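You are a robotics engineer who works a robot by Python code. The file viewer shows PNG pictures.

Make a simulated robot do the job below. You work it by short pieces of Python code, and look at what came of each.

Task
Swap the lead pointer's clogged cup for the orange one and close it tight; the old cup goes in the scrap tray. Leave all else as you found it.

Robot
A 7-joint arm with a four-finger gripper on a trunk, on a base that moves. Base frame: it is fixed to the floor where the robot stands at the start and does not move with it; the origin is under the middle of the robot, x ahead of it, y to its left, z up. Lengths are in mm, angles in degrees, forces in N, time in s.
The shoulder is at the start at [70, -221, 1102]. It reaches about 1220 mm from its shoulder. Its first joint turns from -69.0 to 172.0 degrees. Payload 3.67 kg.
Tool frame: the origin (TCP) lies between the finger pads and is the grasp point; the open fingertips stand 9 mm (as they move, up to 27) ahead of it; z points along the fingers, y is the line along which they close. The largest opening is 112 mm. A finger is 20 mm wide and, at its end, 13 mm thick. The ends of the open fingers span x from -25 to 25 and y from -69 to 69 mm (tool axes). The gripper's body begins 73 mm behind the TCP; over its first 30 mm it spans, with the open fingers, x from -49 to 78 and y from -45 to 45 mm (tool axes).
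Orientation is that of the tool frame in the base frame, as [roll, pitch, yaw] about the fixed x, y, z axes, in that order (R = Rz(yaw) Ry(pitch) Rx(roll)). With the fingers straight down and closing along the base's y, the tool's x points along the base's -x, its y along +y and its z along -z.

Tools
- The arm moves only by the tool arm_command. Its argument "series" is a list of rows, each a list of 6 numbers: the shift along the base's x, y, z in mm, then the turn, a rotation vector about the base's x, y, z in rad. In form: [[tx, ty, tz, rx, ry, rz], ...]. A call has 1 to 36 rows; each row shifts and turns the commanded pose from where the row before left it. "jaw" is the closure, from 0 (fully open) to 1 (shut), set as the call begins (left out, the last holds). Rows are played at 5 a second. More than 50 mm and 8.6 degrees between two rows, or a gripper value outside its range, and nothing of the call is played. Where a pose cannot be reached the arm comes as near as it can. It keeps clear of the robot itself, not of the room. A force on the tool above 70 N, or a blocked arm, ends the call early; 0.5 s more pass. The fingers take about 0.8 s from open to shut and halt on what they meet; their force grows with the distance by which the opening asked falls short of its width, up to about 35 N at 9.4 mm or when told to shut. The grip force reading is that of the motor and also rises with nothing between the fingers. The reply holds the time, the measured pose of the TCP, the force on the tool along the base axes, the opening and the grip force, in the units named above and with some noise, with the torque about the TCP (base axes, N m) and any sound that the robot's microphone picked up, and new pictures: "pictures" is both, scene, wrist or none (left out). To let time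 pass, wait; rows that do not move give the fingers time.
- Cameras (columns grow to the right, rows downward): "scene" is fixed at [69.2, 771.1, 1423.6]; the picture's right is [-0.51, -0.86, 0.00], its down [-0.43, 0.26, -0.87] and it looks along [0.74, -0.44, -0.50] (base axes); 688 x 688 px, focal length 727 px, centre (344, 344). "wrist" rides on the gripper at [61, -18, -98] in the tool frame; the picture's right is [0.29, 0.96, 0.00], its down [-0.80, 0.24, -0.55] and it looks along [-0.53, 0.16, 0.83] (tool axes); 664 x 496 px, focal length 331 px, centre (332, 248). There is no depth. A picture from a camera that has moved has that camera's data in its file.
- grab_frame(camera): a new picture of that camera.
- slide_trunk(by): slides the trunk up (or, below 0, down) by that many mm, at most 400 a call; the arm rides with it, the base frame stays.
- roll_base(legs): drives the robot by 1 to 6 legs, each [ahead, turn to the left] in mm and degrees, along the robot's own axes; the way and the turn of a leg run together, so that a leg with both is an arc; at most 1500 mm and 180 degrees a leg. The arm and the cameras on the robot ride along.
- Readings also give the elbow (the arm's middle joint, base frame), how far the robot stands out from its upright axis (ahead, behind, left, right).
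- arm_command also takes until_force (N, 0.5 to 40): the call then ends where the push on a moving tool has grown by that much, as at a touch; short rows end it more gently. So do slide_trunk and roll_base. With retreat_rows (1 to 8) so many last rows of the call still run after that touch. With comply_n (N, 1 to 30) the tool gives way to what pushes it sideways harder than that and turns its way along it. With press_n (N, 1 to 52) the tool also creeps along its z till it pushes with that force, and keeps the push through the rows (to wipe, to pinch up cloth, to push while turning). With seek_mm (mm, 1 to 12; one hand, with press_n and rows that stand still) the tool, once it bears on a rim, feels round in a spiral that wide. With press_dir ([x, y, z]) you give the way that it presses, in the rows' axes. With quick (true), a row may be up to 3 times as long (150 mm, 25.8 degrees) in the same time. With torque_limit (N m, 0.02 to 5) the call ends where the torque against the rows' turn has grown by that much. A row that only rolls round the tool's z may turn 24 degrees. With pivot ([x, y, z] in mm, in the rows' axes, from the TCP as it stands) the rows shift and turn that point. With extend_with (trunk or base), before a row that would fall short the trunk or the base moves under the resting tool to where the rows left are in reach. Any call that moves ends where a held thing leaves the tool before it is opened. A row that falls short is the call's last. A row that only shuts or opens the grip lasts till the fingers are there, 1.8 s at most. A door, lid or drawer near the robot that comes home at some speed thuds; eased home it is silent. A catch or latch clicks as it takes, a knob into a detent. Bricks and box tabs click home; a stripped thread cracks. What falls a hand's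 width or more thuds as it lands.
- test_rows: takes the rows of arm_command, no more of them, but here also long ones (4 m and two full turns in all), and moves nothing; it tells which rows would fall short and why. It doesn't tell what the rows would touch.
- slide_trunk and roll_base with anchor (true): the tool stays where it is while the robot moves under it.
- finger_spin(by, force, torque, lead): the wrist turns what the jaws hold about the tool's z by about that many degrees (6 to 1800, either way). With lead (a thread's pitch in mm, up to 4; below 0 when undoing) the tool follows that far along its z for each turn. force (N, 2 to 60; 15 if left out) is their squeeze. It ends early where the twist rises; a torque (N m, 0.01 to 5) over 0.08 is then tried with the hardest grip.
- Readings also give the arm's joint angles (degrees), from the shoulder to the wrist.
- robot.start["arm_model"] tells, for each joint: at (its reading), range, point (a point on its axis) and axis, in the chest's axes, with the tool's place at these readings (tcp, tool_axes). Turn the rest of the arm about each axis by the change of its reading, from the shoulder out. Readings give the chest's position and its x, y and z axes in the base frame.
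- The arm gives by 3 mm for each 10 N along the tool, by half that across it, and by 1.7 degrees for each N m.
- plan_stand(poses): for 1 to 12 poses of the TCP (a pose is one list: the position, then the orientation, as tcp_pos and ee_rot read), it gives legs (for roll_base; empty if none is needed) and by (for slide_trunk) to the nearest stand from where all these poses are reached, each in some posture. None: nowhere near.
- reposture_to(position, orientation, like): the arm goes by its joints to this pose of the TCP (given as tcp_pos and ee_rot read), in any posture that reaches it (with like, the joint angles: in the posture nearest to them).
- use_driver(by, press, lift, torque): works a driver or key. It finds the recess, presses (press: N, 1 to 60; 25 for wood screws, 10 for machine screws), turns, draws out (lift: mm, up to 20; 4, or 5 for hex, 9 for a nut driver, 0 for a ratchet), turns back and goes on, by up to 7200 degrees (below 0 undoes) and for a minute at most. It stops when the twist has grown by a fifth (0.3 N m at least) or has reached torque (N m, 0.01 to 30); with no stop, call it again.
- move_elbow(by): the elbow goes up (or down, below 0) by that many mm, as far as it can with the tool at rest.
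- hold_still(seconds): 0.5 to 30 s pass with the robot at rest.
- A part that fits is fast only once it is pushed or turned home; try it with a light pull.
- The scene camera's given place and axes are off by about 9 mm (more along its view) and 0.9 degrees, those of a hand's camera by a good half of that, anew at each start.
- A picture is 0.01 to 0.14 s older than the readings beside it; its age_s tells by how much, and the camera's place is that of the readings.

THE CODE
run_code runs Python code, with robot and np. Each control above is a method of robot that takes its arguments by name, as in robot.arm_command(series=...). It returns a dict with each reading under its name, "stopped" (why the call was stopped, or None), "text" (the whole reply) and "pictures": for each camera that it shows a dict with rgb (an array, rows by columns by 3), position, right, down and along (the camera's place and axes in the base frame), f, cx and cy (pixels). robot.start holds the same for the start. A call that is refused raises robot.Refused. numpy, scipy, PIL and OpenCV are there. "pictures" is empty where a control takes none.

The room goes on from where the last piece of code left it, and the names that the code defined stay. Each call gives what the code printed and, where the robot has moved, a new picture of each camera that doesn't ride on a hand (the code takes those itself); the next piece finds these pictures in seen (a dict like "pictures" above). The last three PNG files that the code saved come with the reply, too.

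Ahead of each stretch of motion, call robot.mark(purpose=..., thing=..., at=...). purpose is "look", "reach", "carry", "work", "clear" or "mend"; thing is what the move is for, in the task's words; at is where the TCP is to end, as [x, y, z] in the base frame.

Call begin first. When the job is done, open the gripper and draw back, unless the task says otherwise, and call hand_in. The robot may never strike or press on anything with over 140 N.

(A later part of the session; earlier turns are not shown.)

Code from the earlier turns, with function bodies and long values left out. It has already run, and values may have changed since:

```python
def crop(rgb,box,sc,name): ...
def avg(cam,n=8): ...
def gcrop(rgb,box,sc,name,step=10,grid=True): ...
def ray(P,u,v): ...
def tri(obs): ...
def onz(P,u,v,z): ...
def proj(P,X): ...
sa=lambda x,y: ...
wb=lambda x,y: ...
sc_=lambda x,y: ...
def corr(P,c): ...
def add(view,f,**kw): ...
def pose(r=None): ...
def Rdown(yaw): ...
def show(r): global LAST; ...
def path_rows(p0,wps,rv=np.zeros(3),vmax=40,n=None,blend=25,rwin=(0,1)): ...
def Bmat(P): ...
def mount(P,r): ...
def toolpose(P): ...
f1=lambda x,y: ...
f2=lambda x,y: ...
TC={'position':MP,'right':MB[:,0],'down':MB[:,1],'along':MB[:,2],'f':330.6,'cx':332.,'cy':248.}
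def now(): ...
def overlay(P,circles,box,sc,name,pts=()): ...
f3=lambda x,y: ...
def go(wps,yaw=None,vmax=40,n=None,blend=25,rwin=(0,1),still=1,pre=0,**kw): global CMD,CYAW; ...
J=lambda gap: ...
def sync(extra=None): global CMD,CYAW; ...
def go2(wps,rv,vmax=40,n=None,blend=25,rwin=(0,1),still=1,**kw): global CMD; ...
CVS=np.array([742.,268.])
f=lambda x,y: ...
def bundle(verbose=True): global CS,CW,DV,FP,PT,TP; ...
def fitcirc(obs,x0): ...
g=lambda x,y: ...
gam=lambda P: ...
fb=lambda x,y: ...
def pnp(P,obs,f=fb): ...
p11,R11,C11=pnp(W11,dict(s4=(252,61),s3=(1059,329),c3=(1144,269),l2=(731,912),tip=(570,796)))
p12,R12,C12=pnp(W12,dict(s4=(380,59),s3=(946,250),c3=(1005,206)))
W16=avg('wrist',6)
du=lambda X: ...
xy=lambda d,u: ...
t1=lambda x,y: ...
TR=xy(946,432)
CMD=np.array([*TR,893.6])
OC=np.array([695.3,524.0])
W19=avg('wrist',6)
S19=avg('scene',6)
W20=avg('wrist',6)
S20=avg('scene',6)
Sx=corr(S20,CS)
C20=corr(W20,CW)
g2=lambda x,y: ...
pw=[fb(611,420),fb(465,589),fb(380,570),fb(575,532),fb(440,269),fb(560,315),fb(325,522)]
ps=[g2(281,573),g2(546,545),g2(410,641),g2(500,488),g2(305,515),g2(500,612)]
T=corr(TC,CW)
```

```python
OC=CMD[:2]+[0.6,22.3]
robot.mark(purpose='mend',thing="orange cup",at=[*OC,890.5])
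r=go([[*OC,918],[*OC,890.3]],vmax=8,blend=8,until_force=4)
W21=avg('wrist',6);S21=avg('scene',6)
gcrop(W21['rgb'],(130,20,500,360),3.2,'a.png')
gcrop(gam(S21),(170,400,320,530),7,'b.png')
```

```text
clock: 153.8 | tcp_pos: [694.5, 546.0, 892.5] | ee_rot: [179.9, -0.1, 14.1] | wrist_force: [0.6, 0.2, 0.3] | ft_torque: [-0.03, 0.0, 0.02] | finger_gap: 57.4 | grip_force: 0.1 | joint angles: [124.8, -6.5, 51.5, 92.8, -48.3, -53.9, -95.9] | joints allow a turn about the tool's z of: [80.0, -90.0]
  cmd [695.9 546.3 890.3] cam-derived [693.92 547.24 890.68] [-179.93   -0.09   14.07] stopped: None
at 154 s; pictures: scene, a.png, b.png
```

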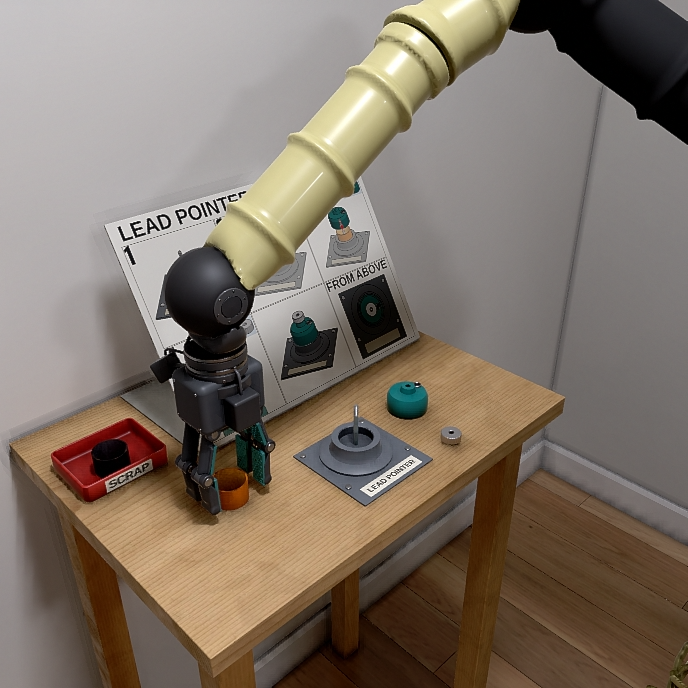

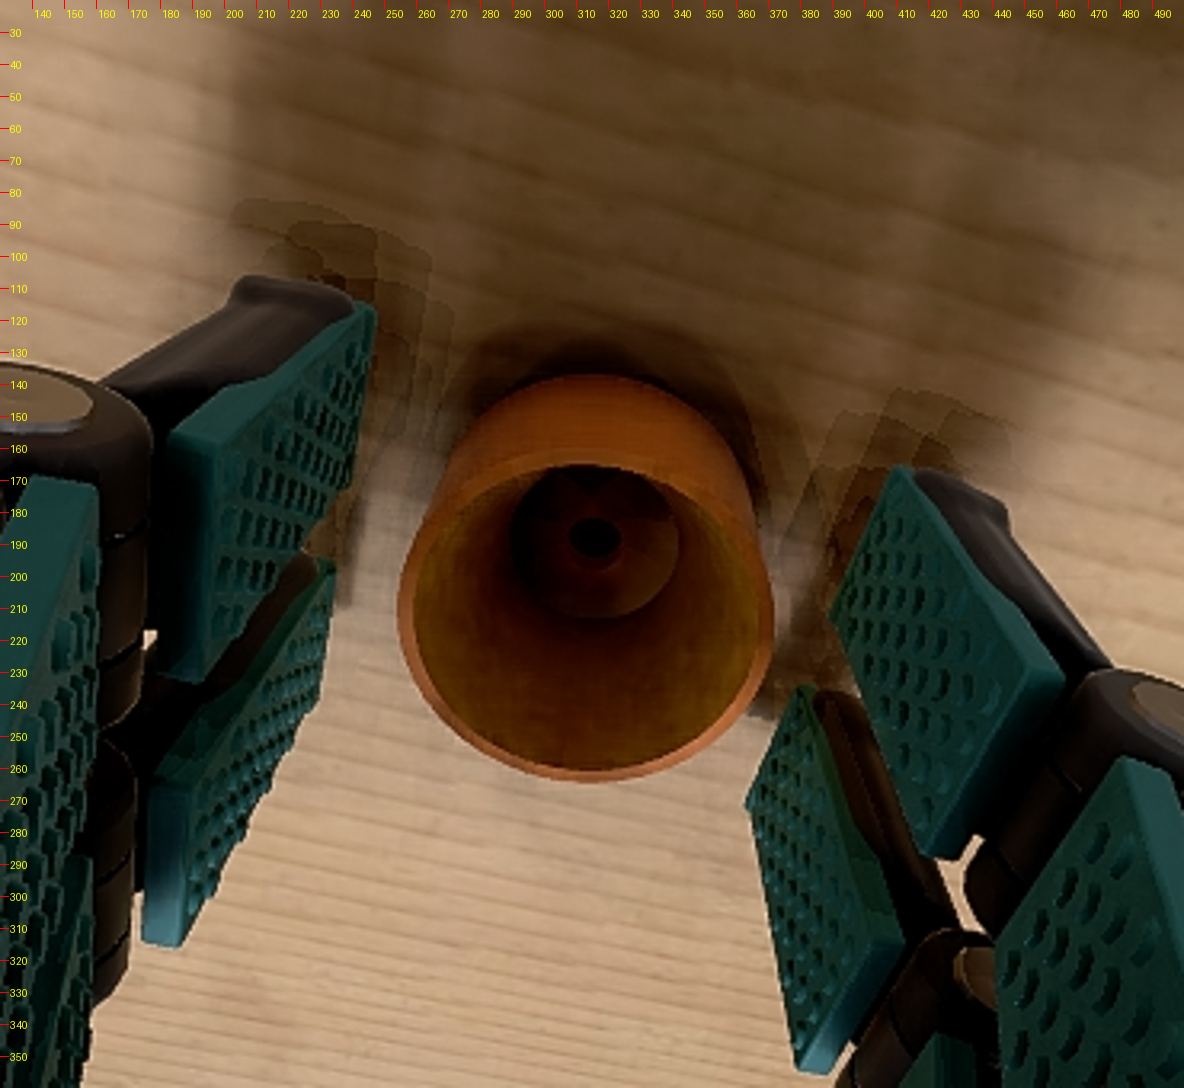

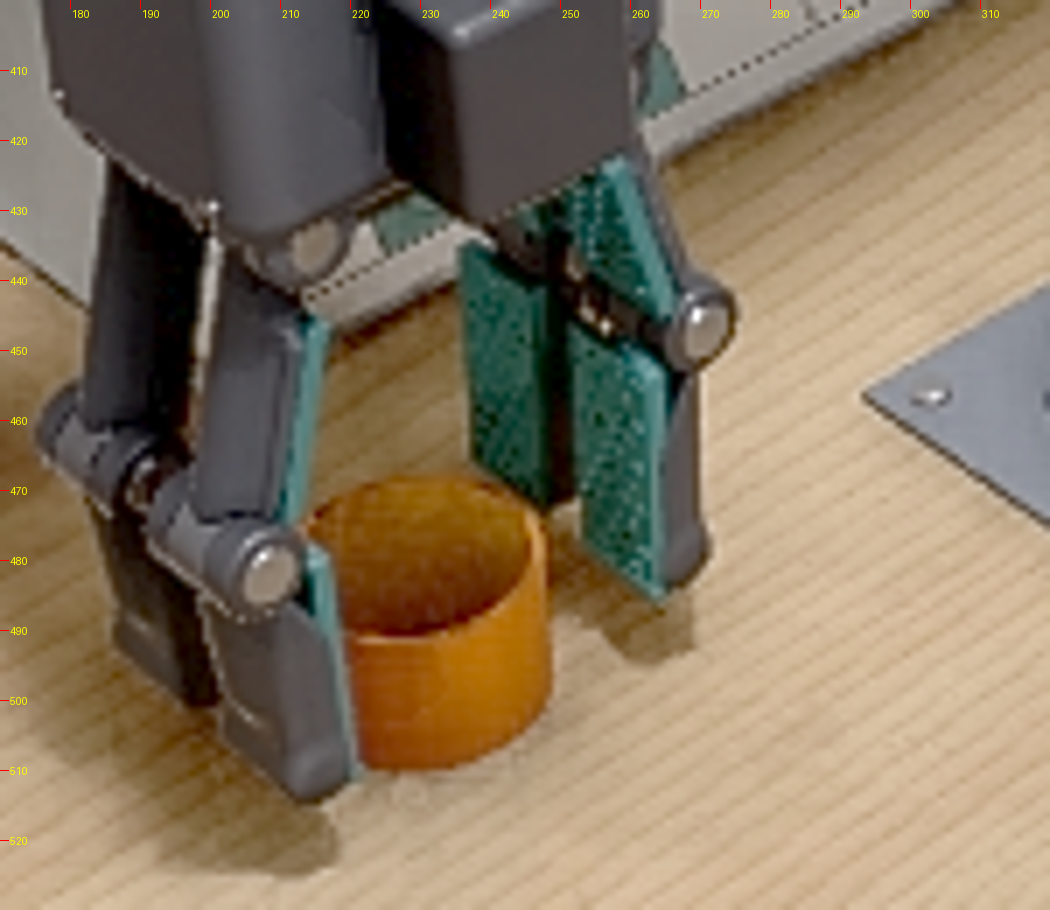

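```python
robot.mark(purpose='reach',thing="orange cup",at=[*OC,890.5])
r=show(robot.arm_command(series=[[0]*6]*4,jaw=J(34)))
assert 37<r['finger_gap']<42
robot.mark(purpose='carry',thing="orange cup",at=[692,381.4,906.5])
AXC=np.array([692.3,382.3])
r=go([[*OC,988],[*AXC,988],[*AXC,969]],vmax=30,blend=40,still=2)
W22=avg('wrist',6);S22=avg('scene',8)
gcrop(gam(W22),(130,20,500,360),3.2,'a.png')
gcrop(gam(S22),(295,330,420,480),7,'b.png')
```

```text
clock: 155.2 | tcp_pos: [694.7, 546.0, 892.4] | ee_rot: [-180.0, 0.0, 14.1] | wrist_force: [0.8, 0.1, 1.0] | mean force: [0.01, -0.02, 0.04] | ft_torque: [-0.01, 0.01, 0.02] | finger_gap: 39.7 | grip_force: 19.1 | joint angles: [124.7, -6.4, 51.5, 92.8, -48.3, -53.9, -95.9] | joints allow a turn about the tool's z of: [80.0, -90.0]
clock: 158.4 | tcp_pos: [692.7, 383.4, 968.6] | ee_rot: [179.9, 0.0, 14.1] | wrist_force: [-0.4, 0.2, -0.5] | mean force: [-0.09, 0.2, -0.59] | ft_torque: [0.01, 0.03, 0.05] | finger_gap: 39.7 | grip_force: 20.2 | joint angles: [136.8, 9.3, 50.8, 114.2, -49.5, -52.7, -94.7] | joints allow a turn about the tool's z of: [150.0, -90.0]
  cmd [692.3 382.3 969. ] cam-derived [691.66 384.16 969.53] [-179.9     0.06   14.04] stopped: None
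at 158 s; pictures: scene, a.png, b.png
```

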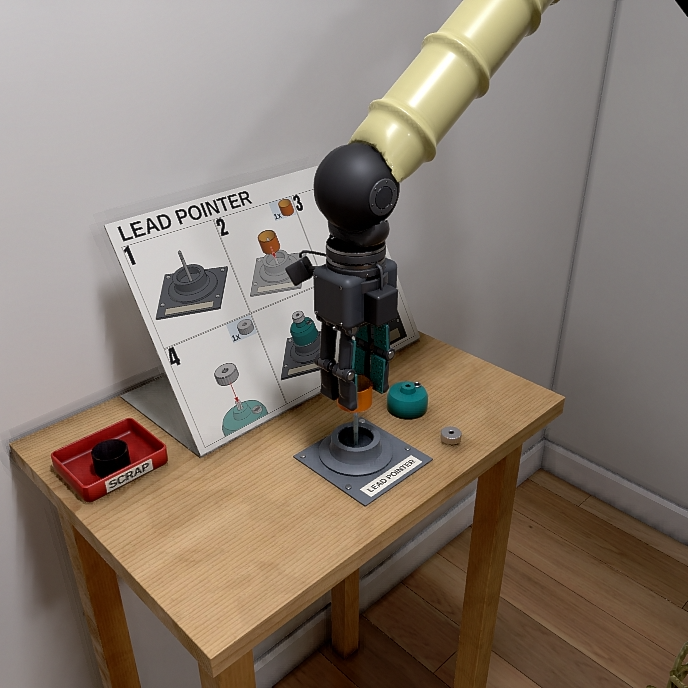

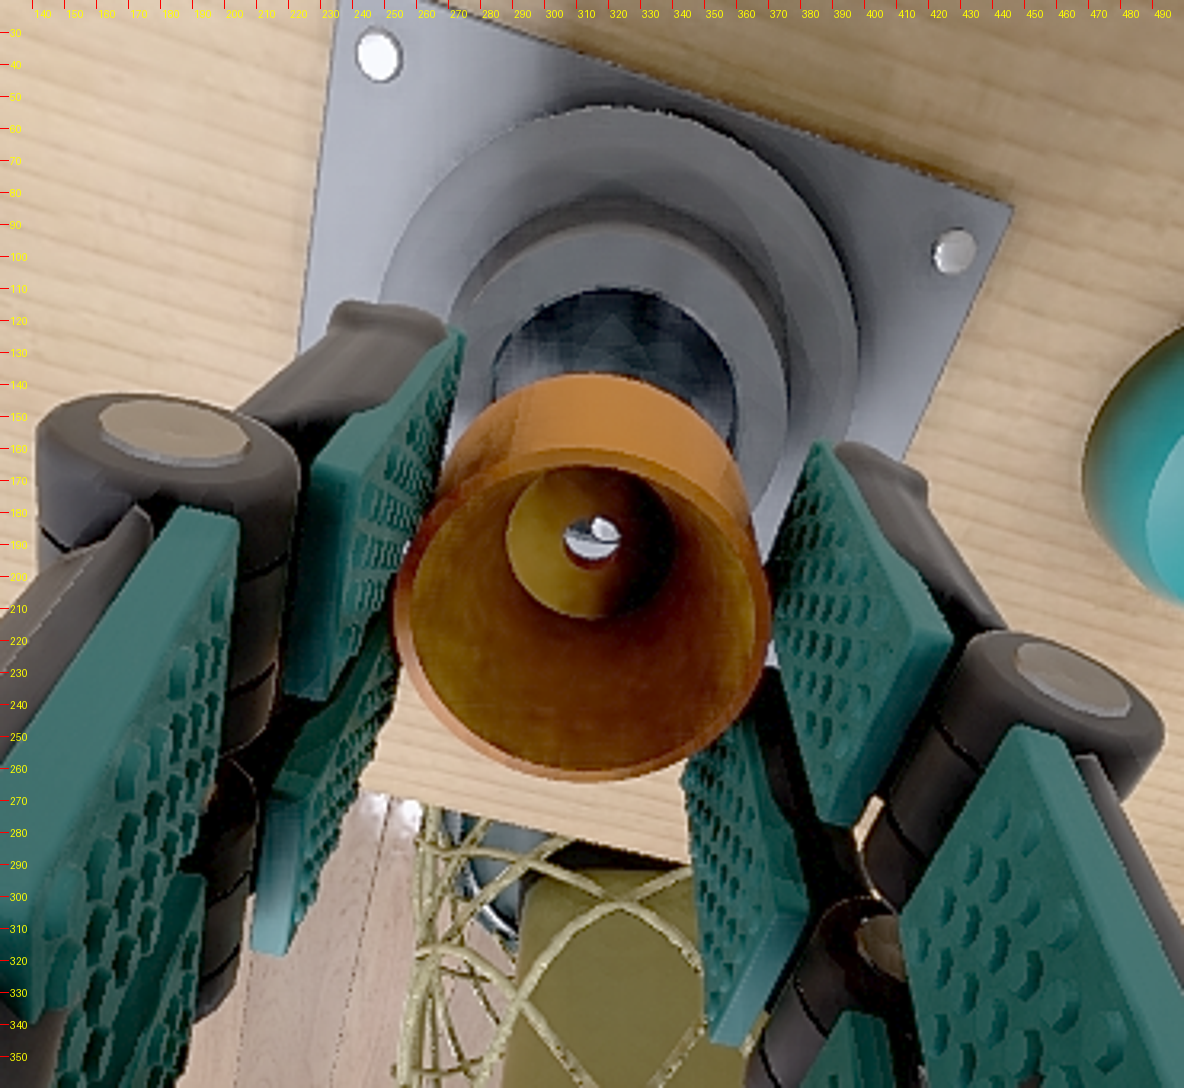

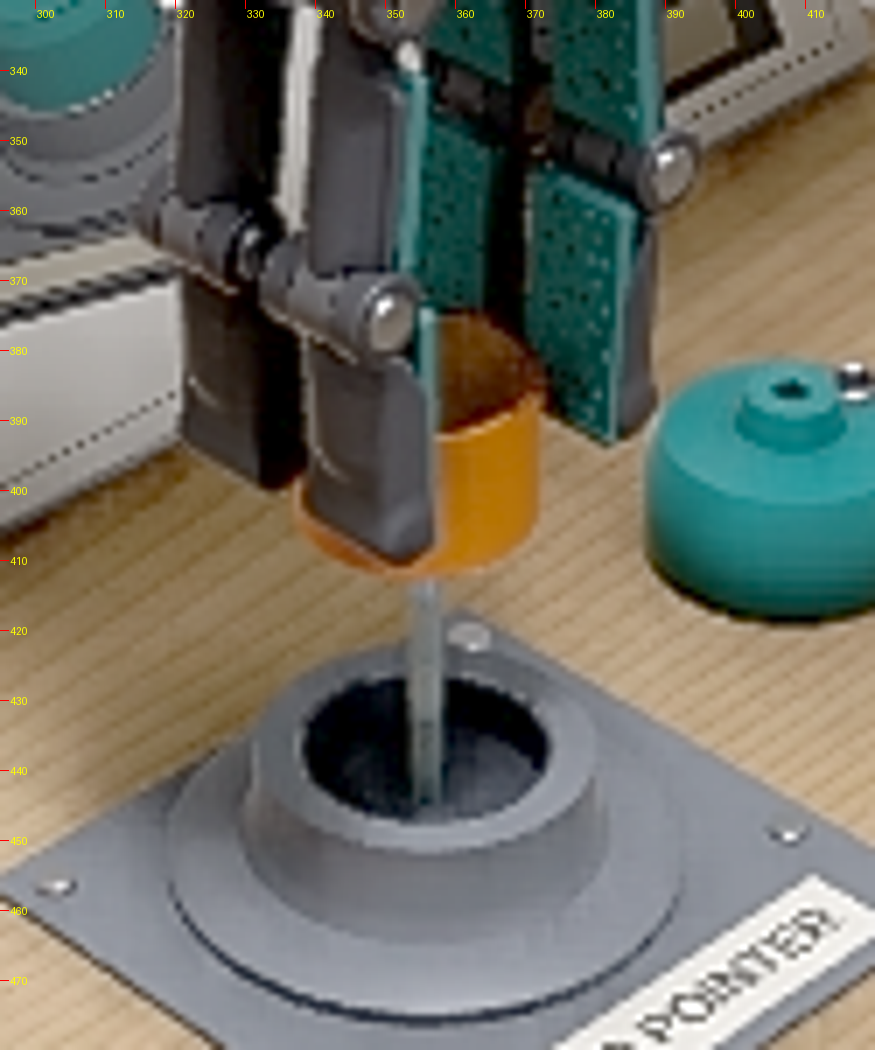

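```python
p22,R22,C22=pnp(W22,dict(s4=(379,56),s3=(954,251),c3=(1014,206),tip=(603,526)))
_=pnp(W22,dict(s4=(379,56),s3=(954,251),c3=(1014,206)))
h=onz(T,*fb(591,542),38.8);print('hole tool',h,'world',p22+R22@h)
print('tip',onz(C22,*fb(603,526),923.05))
p16,R16,C16=pnp(W16,dict(s4=(251,61),s3=(1063,330),c3=(1148,267),tip=(574,795)))
print('old hole world',p16+R16@onz(T,*fb(590,547),38.0))
gcrop(gam(W22),(295,170,335,205),24,'a.png',step=5)
```

```text
tool [692.02 383.23 969.92] [-179.85    0.07   14.  ] maxres 0.6897519347337777
tool [691.88 383.52 970.16] [-179.91    0.06   13.98] maxres 0.6228414532806141
hole tool [ 0.17 -0.02 38.8 ] world [692.11 383.38 931.12]
tip [691.8  381.65 923.05]
tool [691.9  381.83 907.16] [179.93   0.12  13.92] maxres 0.9801418366524217
old hole world [691.63 381.74 869.16]
at 158 s; pictures: a.png
```

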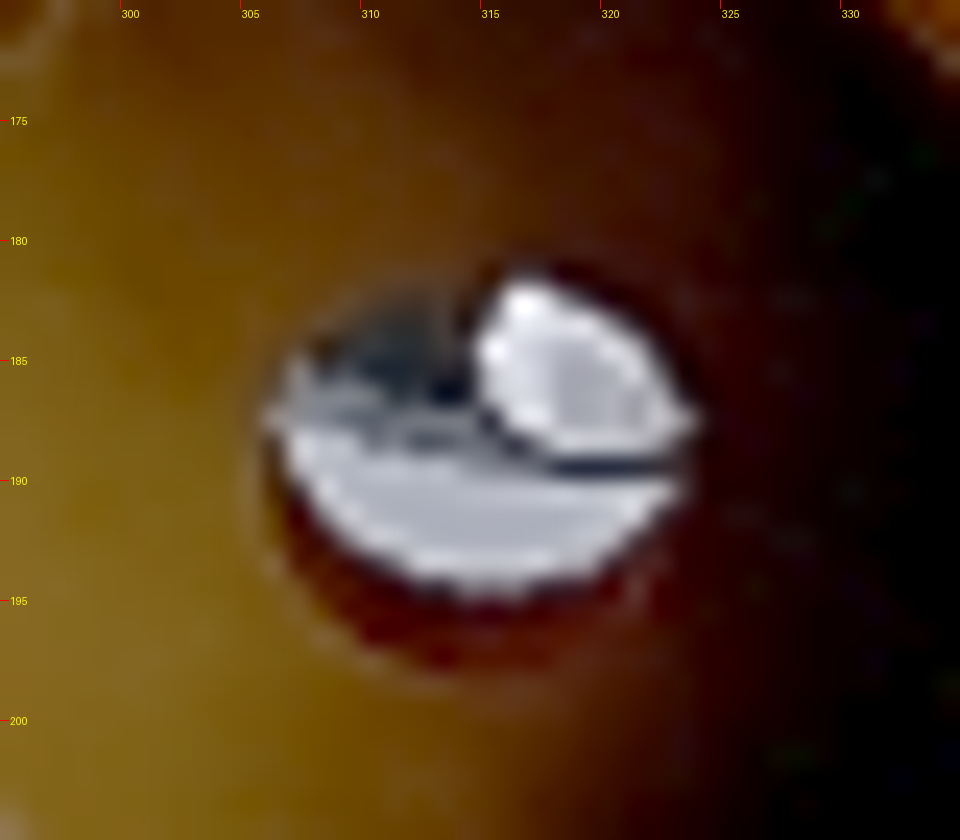

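```python
rows=[[-0.2,-1.2,-0.7,0,0,0],[-0.1,-0.8,-1.3,0,0,0]]+[[0,0,-2,0,0,0]]*5+[[0,0.07,-4,0,0,0]]*11+[[0,0,-2,0,0,0]]*3+[[0,0,-1,0,0,0]]*5
print(CMD+np.sum(rows,0)[:3])
r=show(robot.arm_command(series=rows,until_force=4))
p,R=now();print(p,R.as_euler('xyz',degrees=True),r['stopped'])
W23=avg('wrist',6);S23=avg('scene',8)
gcrop(gam(W23),(130,20,500,360),3.2,'a.png')
gcrop(gam(S23),(295,330,420,480),7,'b.png')
```

```text
[692.   381.07 902.  ]
clock: 163.8 | tcp_pos: [693.0, 381.9, 907.6] | ee_rot: [179.9, -0.1, 14.1] | wrist_force: [0.1, -0.1, -0.2] | ft_torque: [0.01, -0.02, -0.02] | finger_gap: 39.7 | grip_force: 19.2 | joint angles: [133.4, 6.7, 47.5, 115.2, -53.8, -47.0, -91.8] | joints allow a turn about the tool's z of: [130.0, -90.0] | stopped in row 25: the force on the tool changed by as much as was asked; the commanded pose now lies on the row's line, as far along as the tool got
[691.54 381.98 907.42] [-179.85   -0.03   14.14] stopped in row 25: the force on the tool changed by as much as was asked; the commanded pose now lies on the row's line, as far along as the tool got
at 164 s; pictures: scene, a.png, b.png
```

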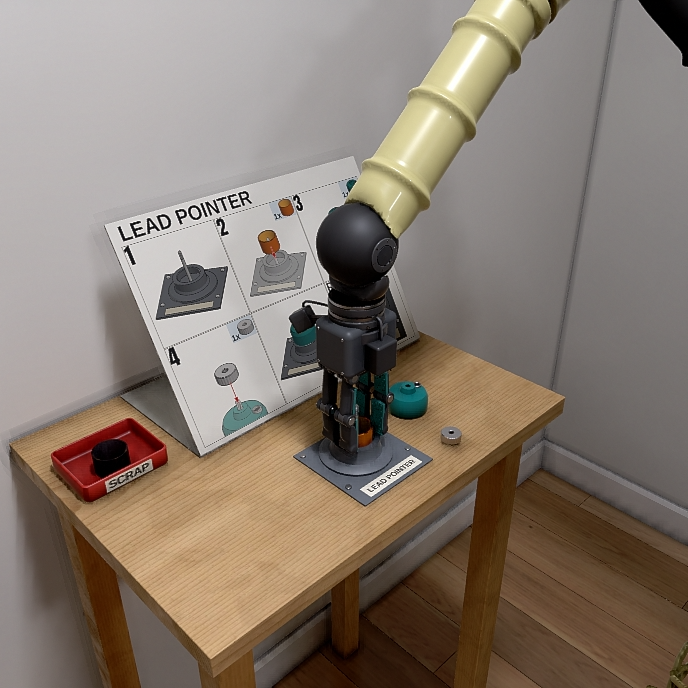

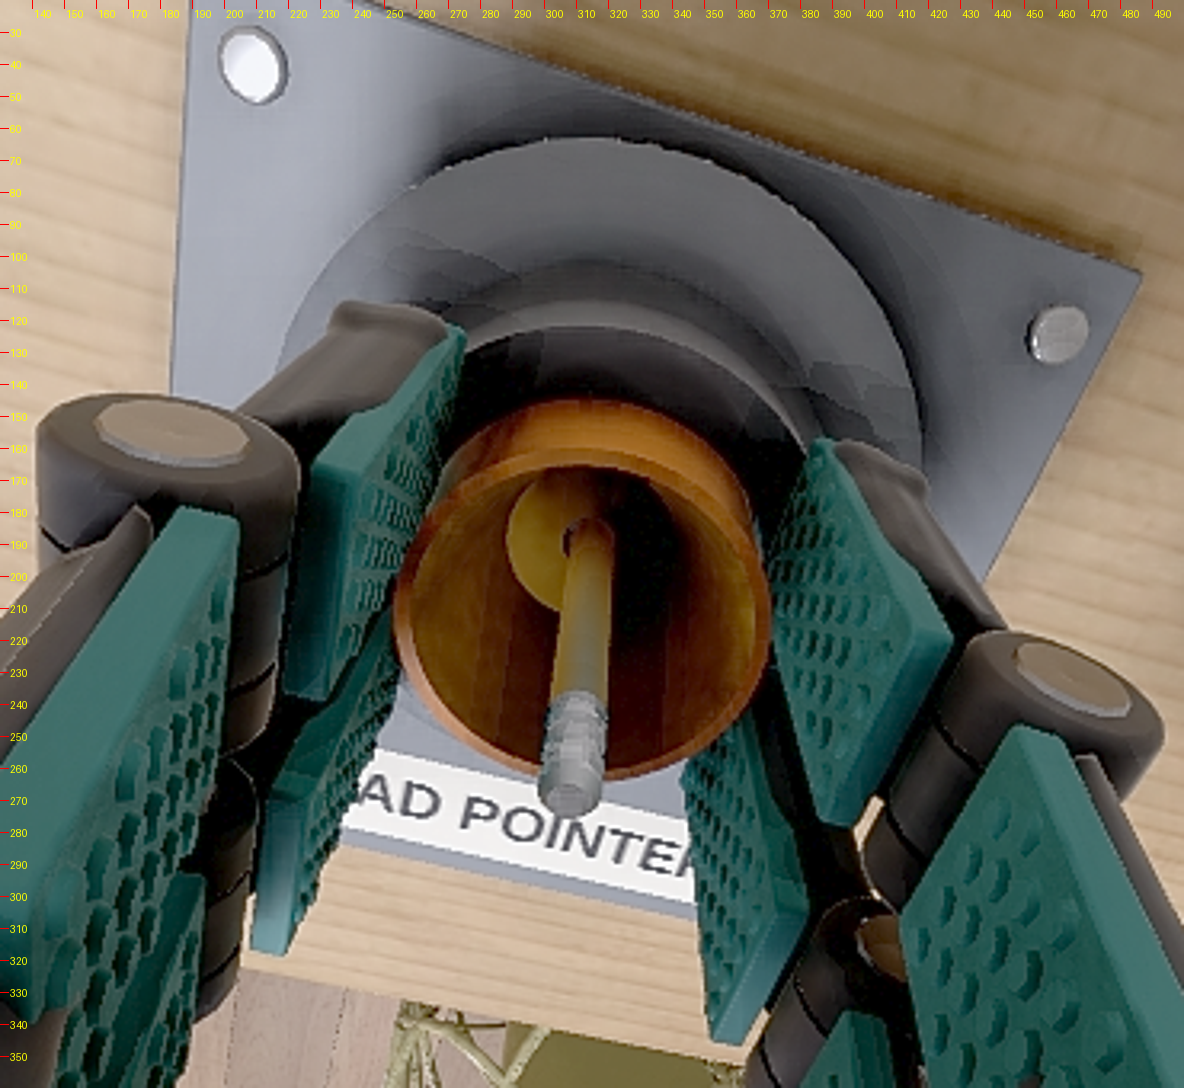

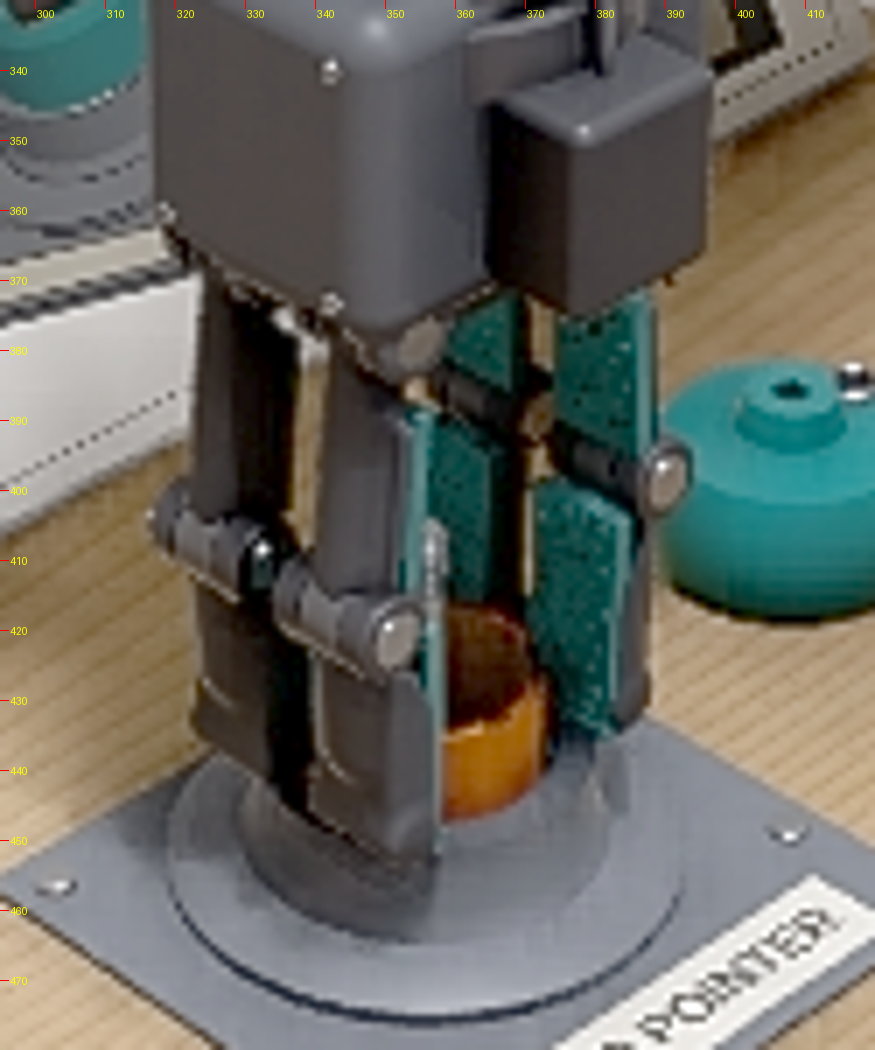

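```python
p23,R23,C23=pnp(W23,dict(s4=(253,65),s3=(1058,334),c3=(1142,272),tip=(570,793)))
CMD=np.array([692.0,381.1,906.5])
robot.mark(purpose='clear',thing="orange cup",at=[692,381.4,965])
r=show(robot.arm_command(series=[[0]*6]*3,jaw=J(80)))
W24=avg('wrist',4)
robot.mark(purpose='reach',thing="lead pointer's cover",at=[*CVS,878.5])
r=go([[692,381.1,970],[*CVS,970],[*CVS,878.5]],blend=30,vmax=30)
W25=avg('wrist',6);S25=avg('scene',8)
gcrop(gam(W24),(130,20,500,360),2.2,'c.png')
gcrop(gam(W25),(130,20,500,360),3.2,'a.png')
gcrop(gam(S25),(310,380,470,480),7,'b.png')
```

```text
tool [692.4  381.65 907.89] [-179.89   -0.06   14.05] maxres 0.9410486582190174
clock: 165.0 | tcp_pos: [692.4, 383.2, 906.8] | ee_rot: [179.9, 0.0, 14.1] | wrist_force: [0.4, -0.1, 1.0] | mean force: [-0.15, -0.39, 0.37] | ft_torque: [-0.02, 0.01, 0.04] | finger_gap: 78.8 | grip_force: 0.0 | joint angles: [133.4, 6.7, 47.5, 115.2, -53.8, -47.0, -91.8] | joints allow a turn about the tool's z of: [130.0, -90.0]
clock: 168.0 | tcp_pos: [742.3, 269.5, 879.2] | ee_rot: [179.9, 0.0, 14.1] | wrist_force: [0.6, 0.3, 0.0] | ft_torque: [0.0, 0.03, -0.01] | finger_gap: 78.8 | grip_force: 0.1 | joint angles: [134.7, 17.0, 39.1, 123.4, -61.6, -43.7, -94.5] | joints allow a turn about the tool's z of: [190.0, -80.0]
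  cmd [742.  268.  878.5] cam-derived [740.74 269.99 879.8 ] [-179.9     0.03   14.13] stopped: None
at 168 s; pictures: scene, c.png, a.png, b.png
```

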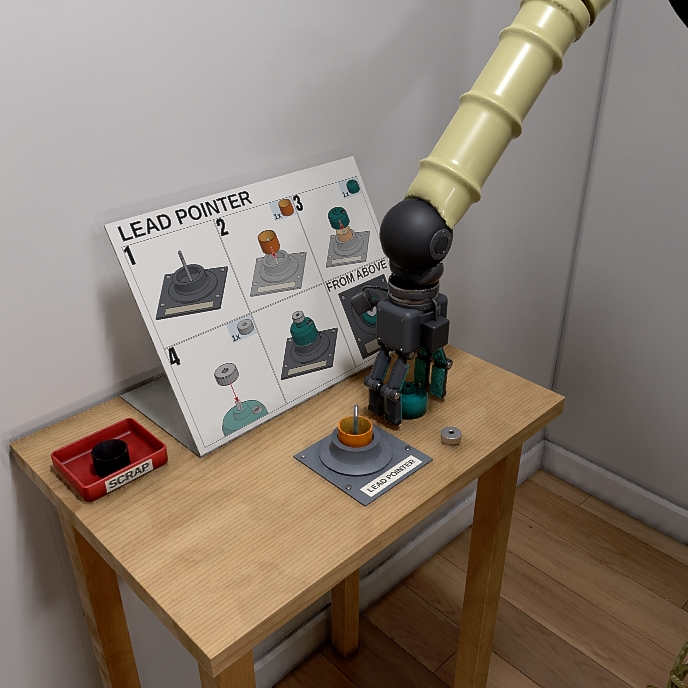

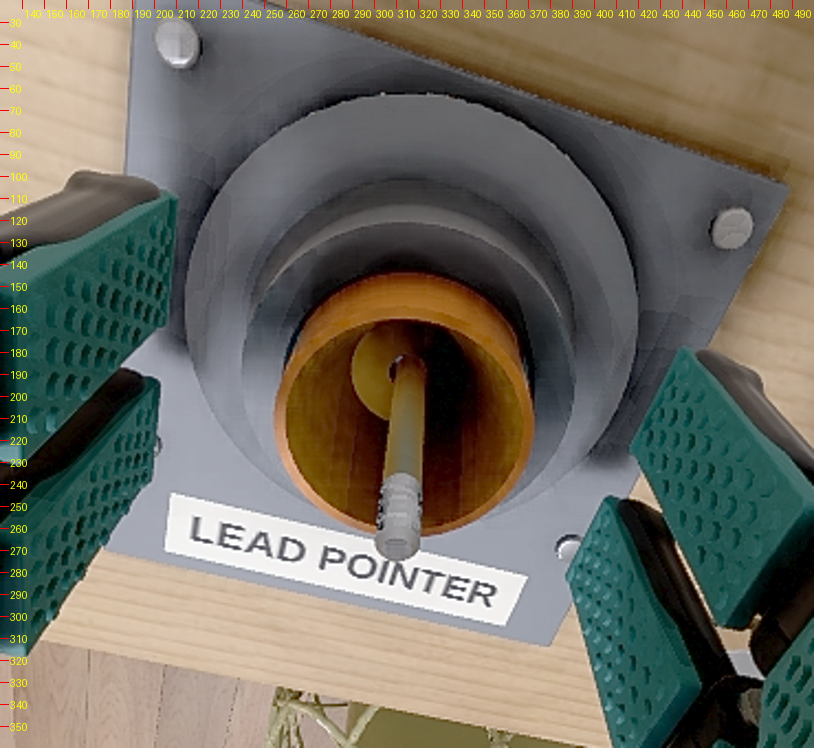

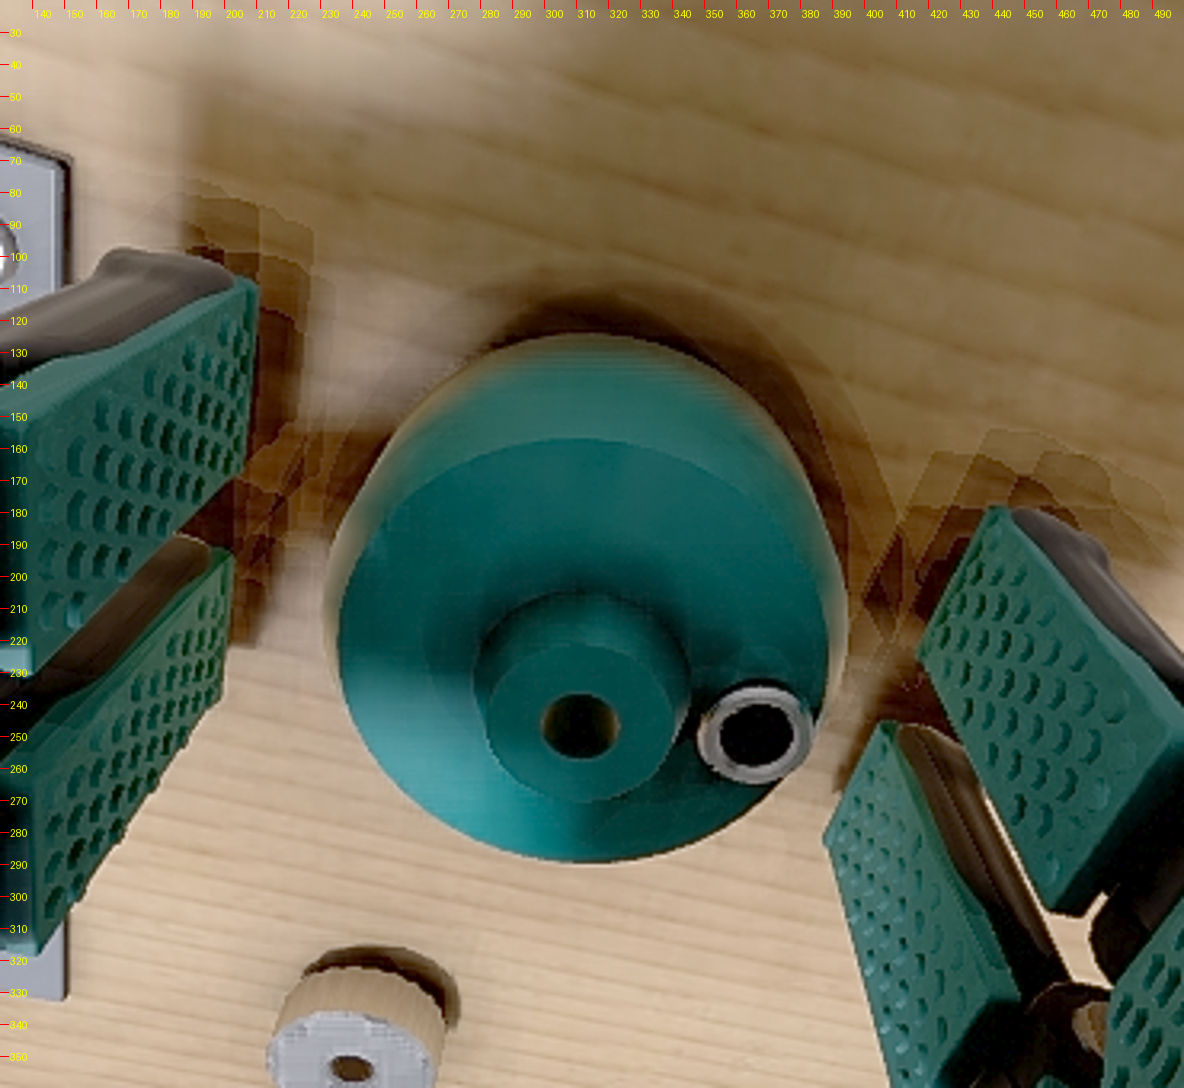

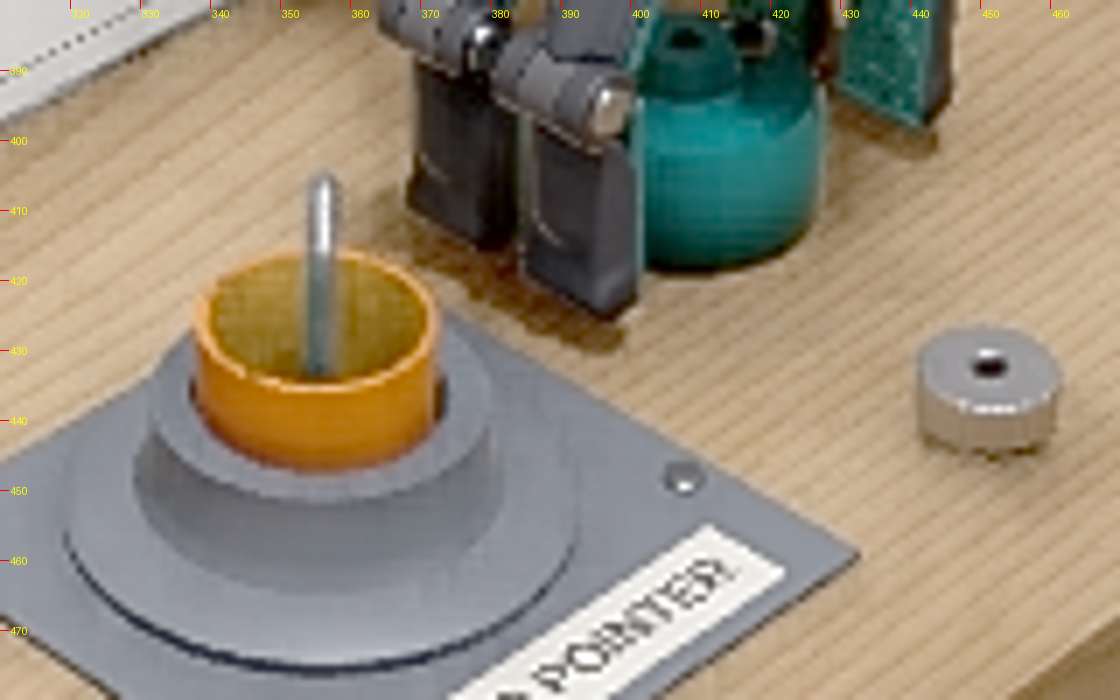

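```python
r=show(robot.arm_command(series=[[0]*6]*4,jaw=J(47)))
assert 52<r['finger_gap']<56
robot.mark(purpose='carry',thing="lead pointer's cover",at=[692,381.4,907])
AXC=np.array([692.0,380.8])
r=go([[*CVS,976],[*AXC,976],[*AXC,958]],vmax=30,blend=35,still=2)
W26=avg('wrist',6);S26=avg('scene',8)
gcrop(gam(W26),(130,20,500,360),3.2,'a.png')
gcrop(gam(S26),(295,330,420,480),7,'b.png')
```

```text
clock: 169.4 | tcp_pos: [742.5, 269.3, 878.9] | ee_rot: [-180.0, 0.0, 14.1] | wrist_force: [-0.2, -0.4, -0.7] | mean force: [0.05, -0.11, -0.23] | ft_torque: [0.01, 0.04, 0.02] | finger_gap: 53.8 | grip_force: 21.8 | joint angles: [134.6, 17.0, 39.1, 123.4, -61.7, -43.6, -94.5] | joints allow a turn about the tool's z of: [190.0, -80.0]
clock: 172.1 | tcp_pos: [691.1, 382.8, 958.2] | ee_rot: [-180.0, 0.0, 14.1] | wrist_force: [0.8, 0.2, -1.0] | mean force: [0.15, -0.27, -0.89] | ft_torque: [-0.02, 0.03, 0.02] | finger_gap: 53.8 | grip_force: 21.8 | joint angles: [136.4, 8.9, 50.2, 114.6, -50.1, -51.5, -94.3] | joints allow a turn about the tool's z of: [140.0, -90.0]
  cmd [692.  380.8 958. ] cam-derived [690.5  381.73 958.35] [-179.91    0.07   14.16] stopped: None
at 172 s; pictures: scene, a.png, b.png
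```

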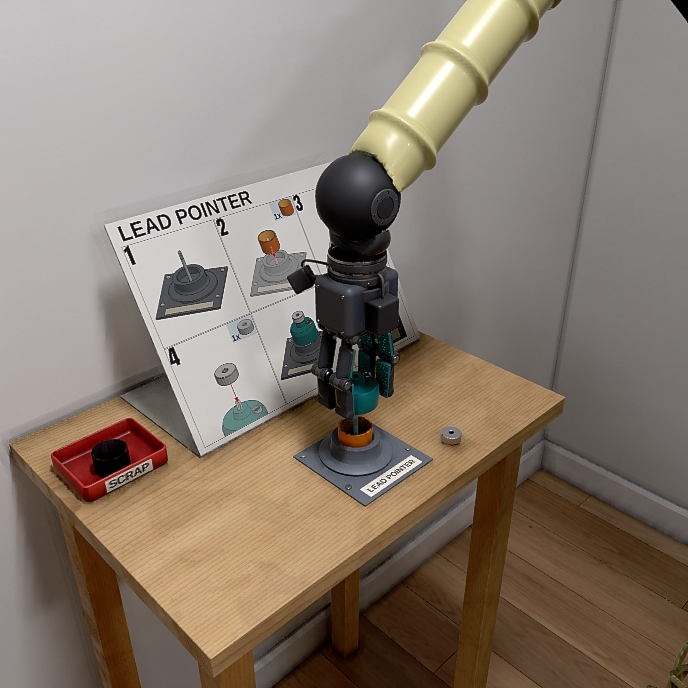

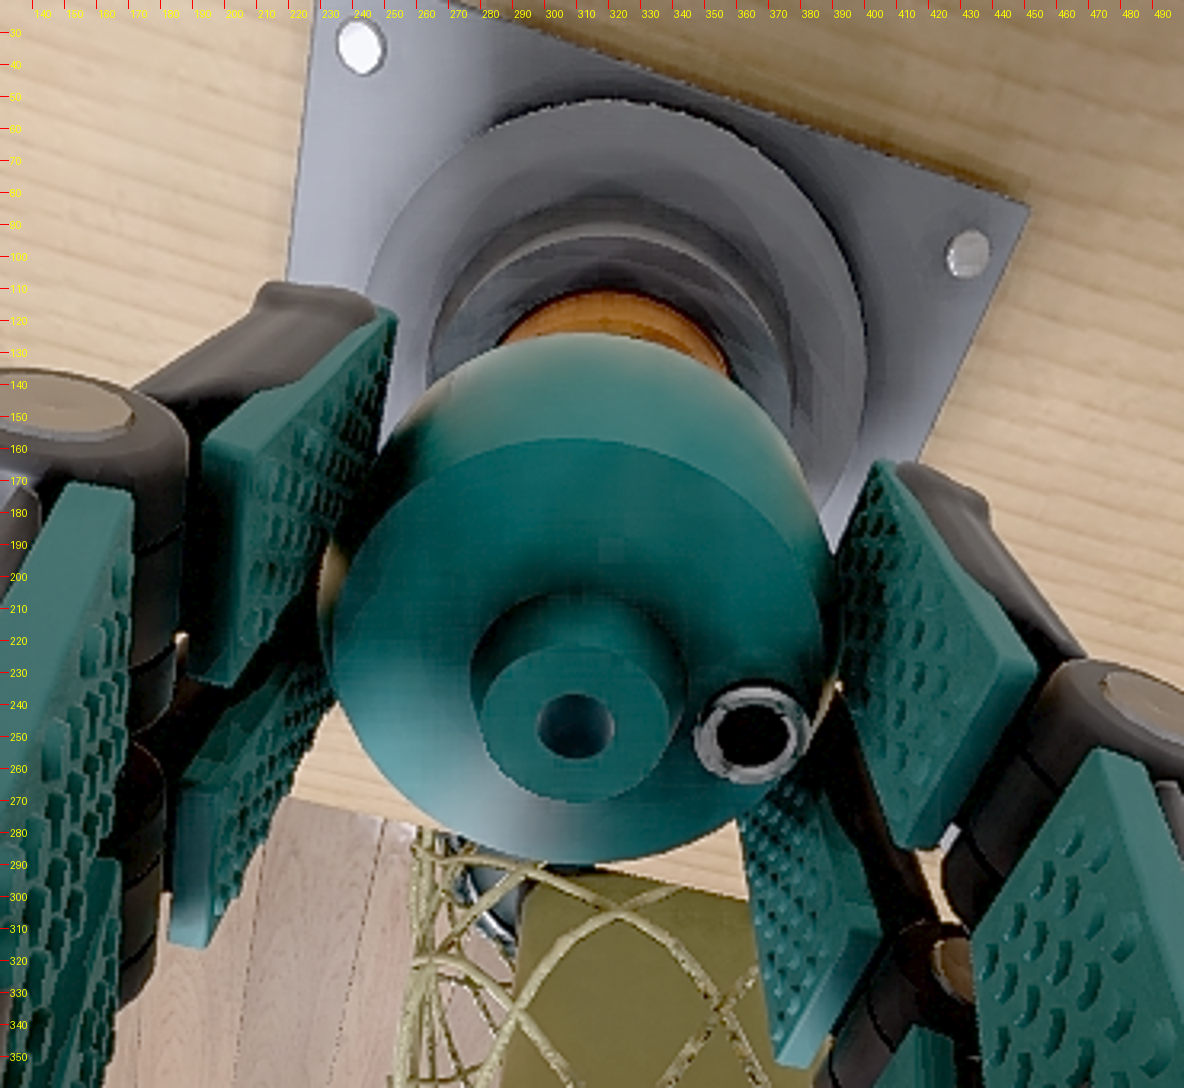

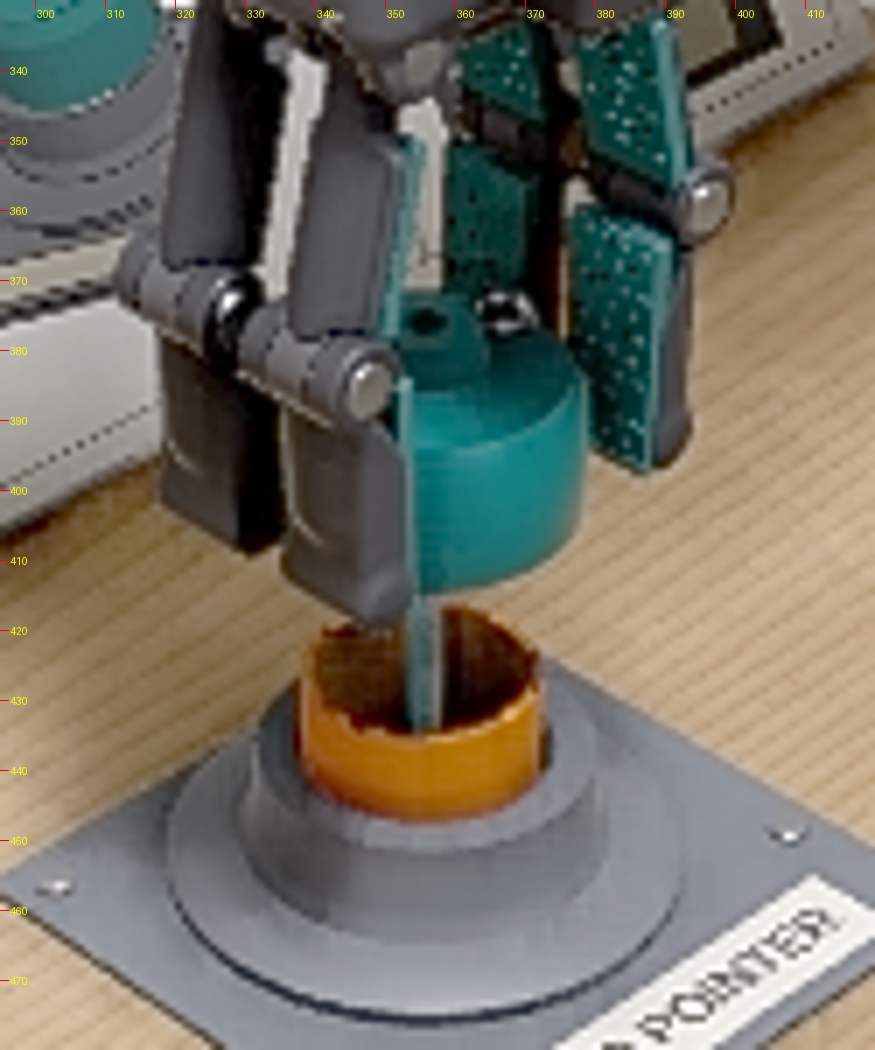

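```python
p26,R26,C26=pnp(W26,dict(s4=(361,47),s3=(967,253),c3=(1031,205)))
hz=907.0-913.2
h11=onz(T,*fb(575,732),hz);print('W11 hole',h11,p11+R11@h11)
h=onz(T,*fb(575.5,726.5),hz+0.7);print('hole',h,p26+R26@h)
Sx=corr(S26,CS);print(tri([(Sx,295+429/7,330+321/7),(C26,*fb(575.5,726.5))]))
print('W12 check',tri([(Sx,295+415/7,330+246/7),(C12,*fb(575,733))]),p12+R12@h11)
```

```text
tool [690.92 382.29 959.74] [-179.91    0.06   14.05] maxres 0.9005216024110324
W11 hole [ 0.19 -0.02 -6.2 ] [692.09 381.57 913.24]
hole [ 0.36 -0.04 -5.5 ] [691.27 382.42 965.24]
(array([691.51, 382.29, 965.9 ]), [np.float64(0.31838848683119886), np.float64(0.3183884868310852)])
W12 check (array([692.91, 383.77, 980.58]), [np.float64(0.18787961850895157), np.float64(0.1878796185088151)]) [692.31 383.36 979.58]
at 172 s; pictures: none, as the robot has not moved
```

```python
r=go([CMD+[0.4,-0.6,-4],CMD+[0.4,-0.6,-22]],vmax=5,blend=2,until_force=3)
W27=avg('wrist',6);S27=avg('scene',8)
gcrop(gam(W27),(130,20,500,360),3.2,'a.png')
gcrop(gam(S27),(295,330,420,480),7,'b.png')
```

```text
clock: 173.9 | tcp_pos: [691.8, 379.7, 936.8] | ee_rot: [179.9, 0.0, 14.1] | wrist_force: [0.6, 0.2, -0.4] | ft_torque: [0.03, -0.01, 0.02] | finger_gap: 53.8 | grip_force: 21.4 | joint angles: [135.3, 7.9, 48.8, 115.0, -51.4, -49.4, -93.5] | joints allow a turn about the tool's z of: [140.0, -90.0]
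  cmd [692.4 380.2 936. ] cam-derived [690.91 381.46 936.86] [-179.87    0.09   14.07] stopped: None
at 174 s; pictures: scene, a.png, b.png
```

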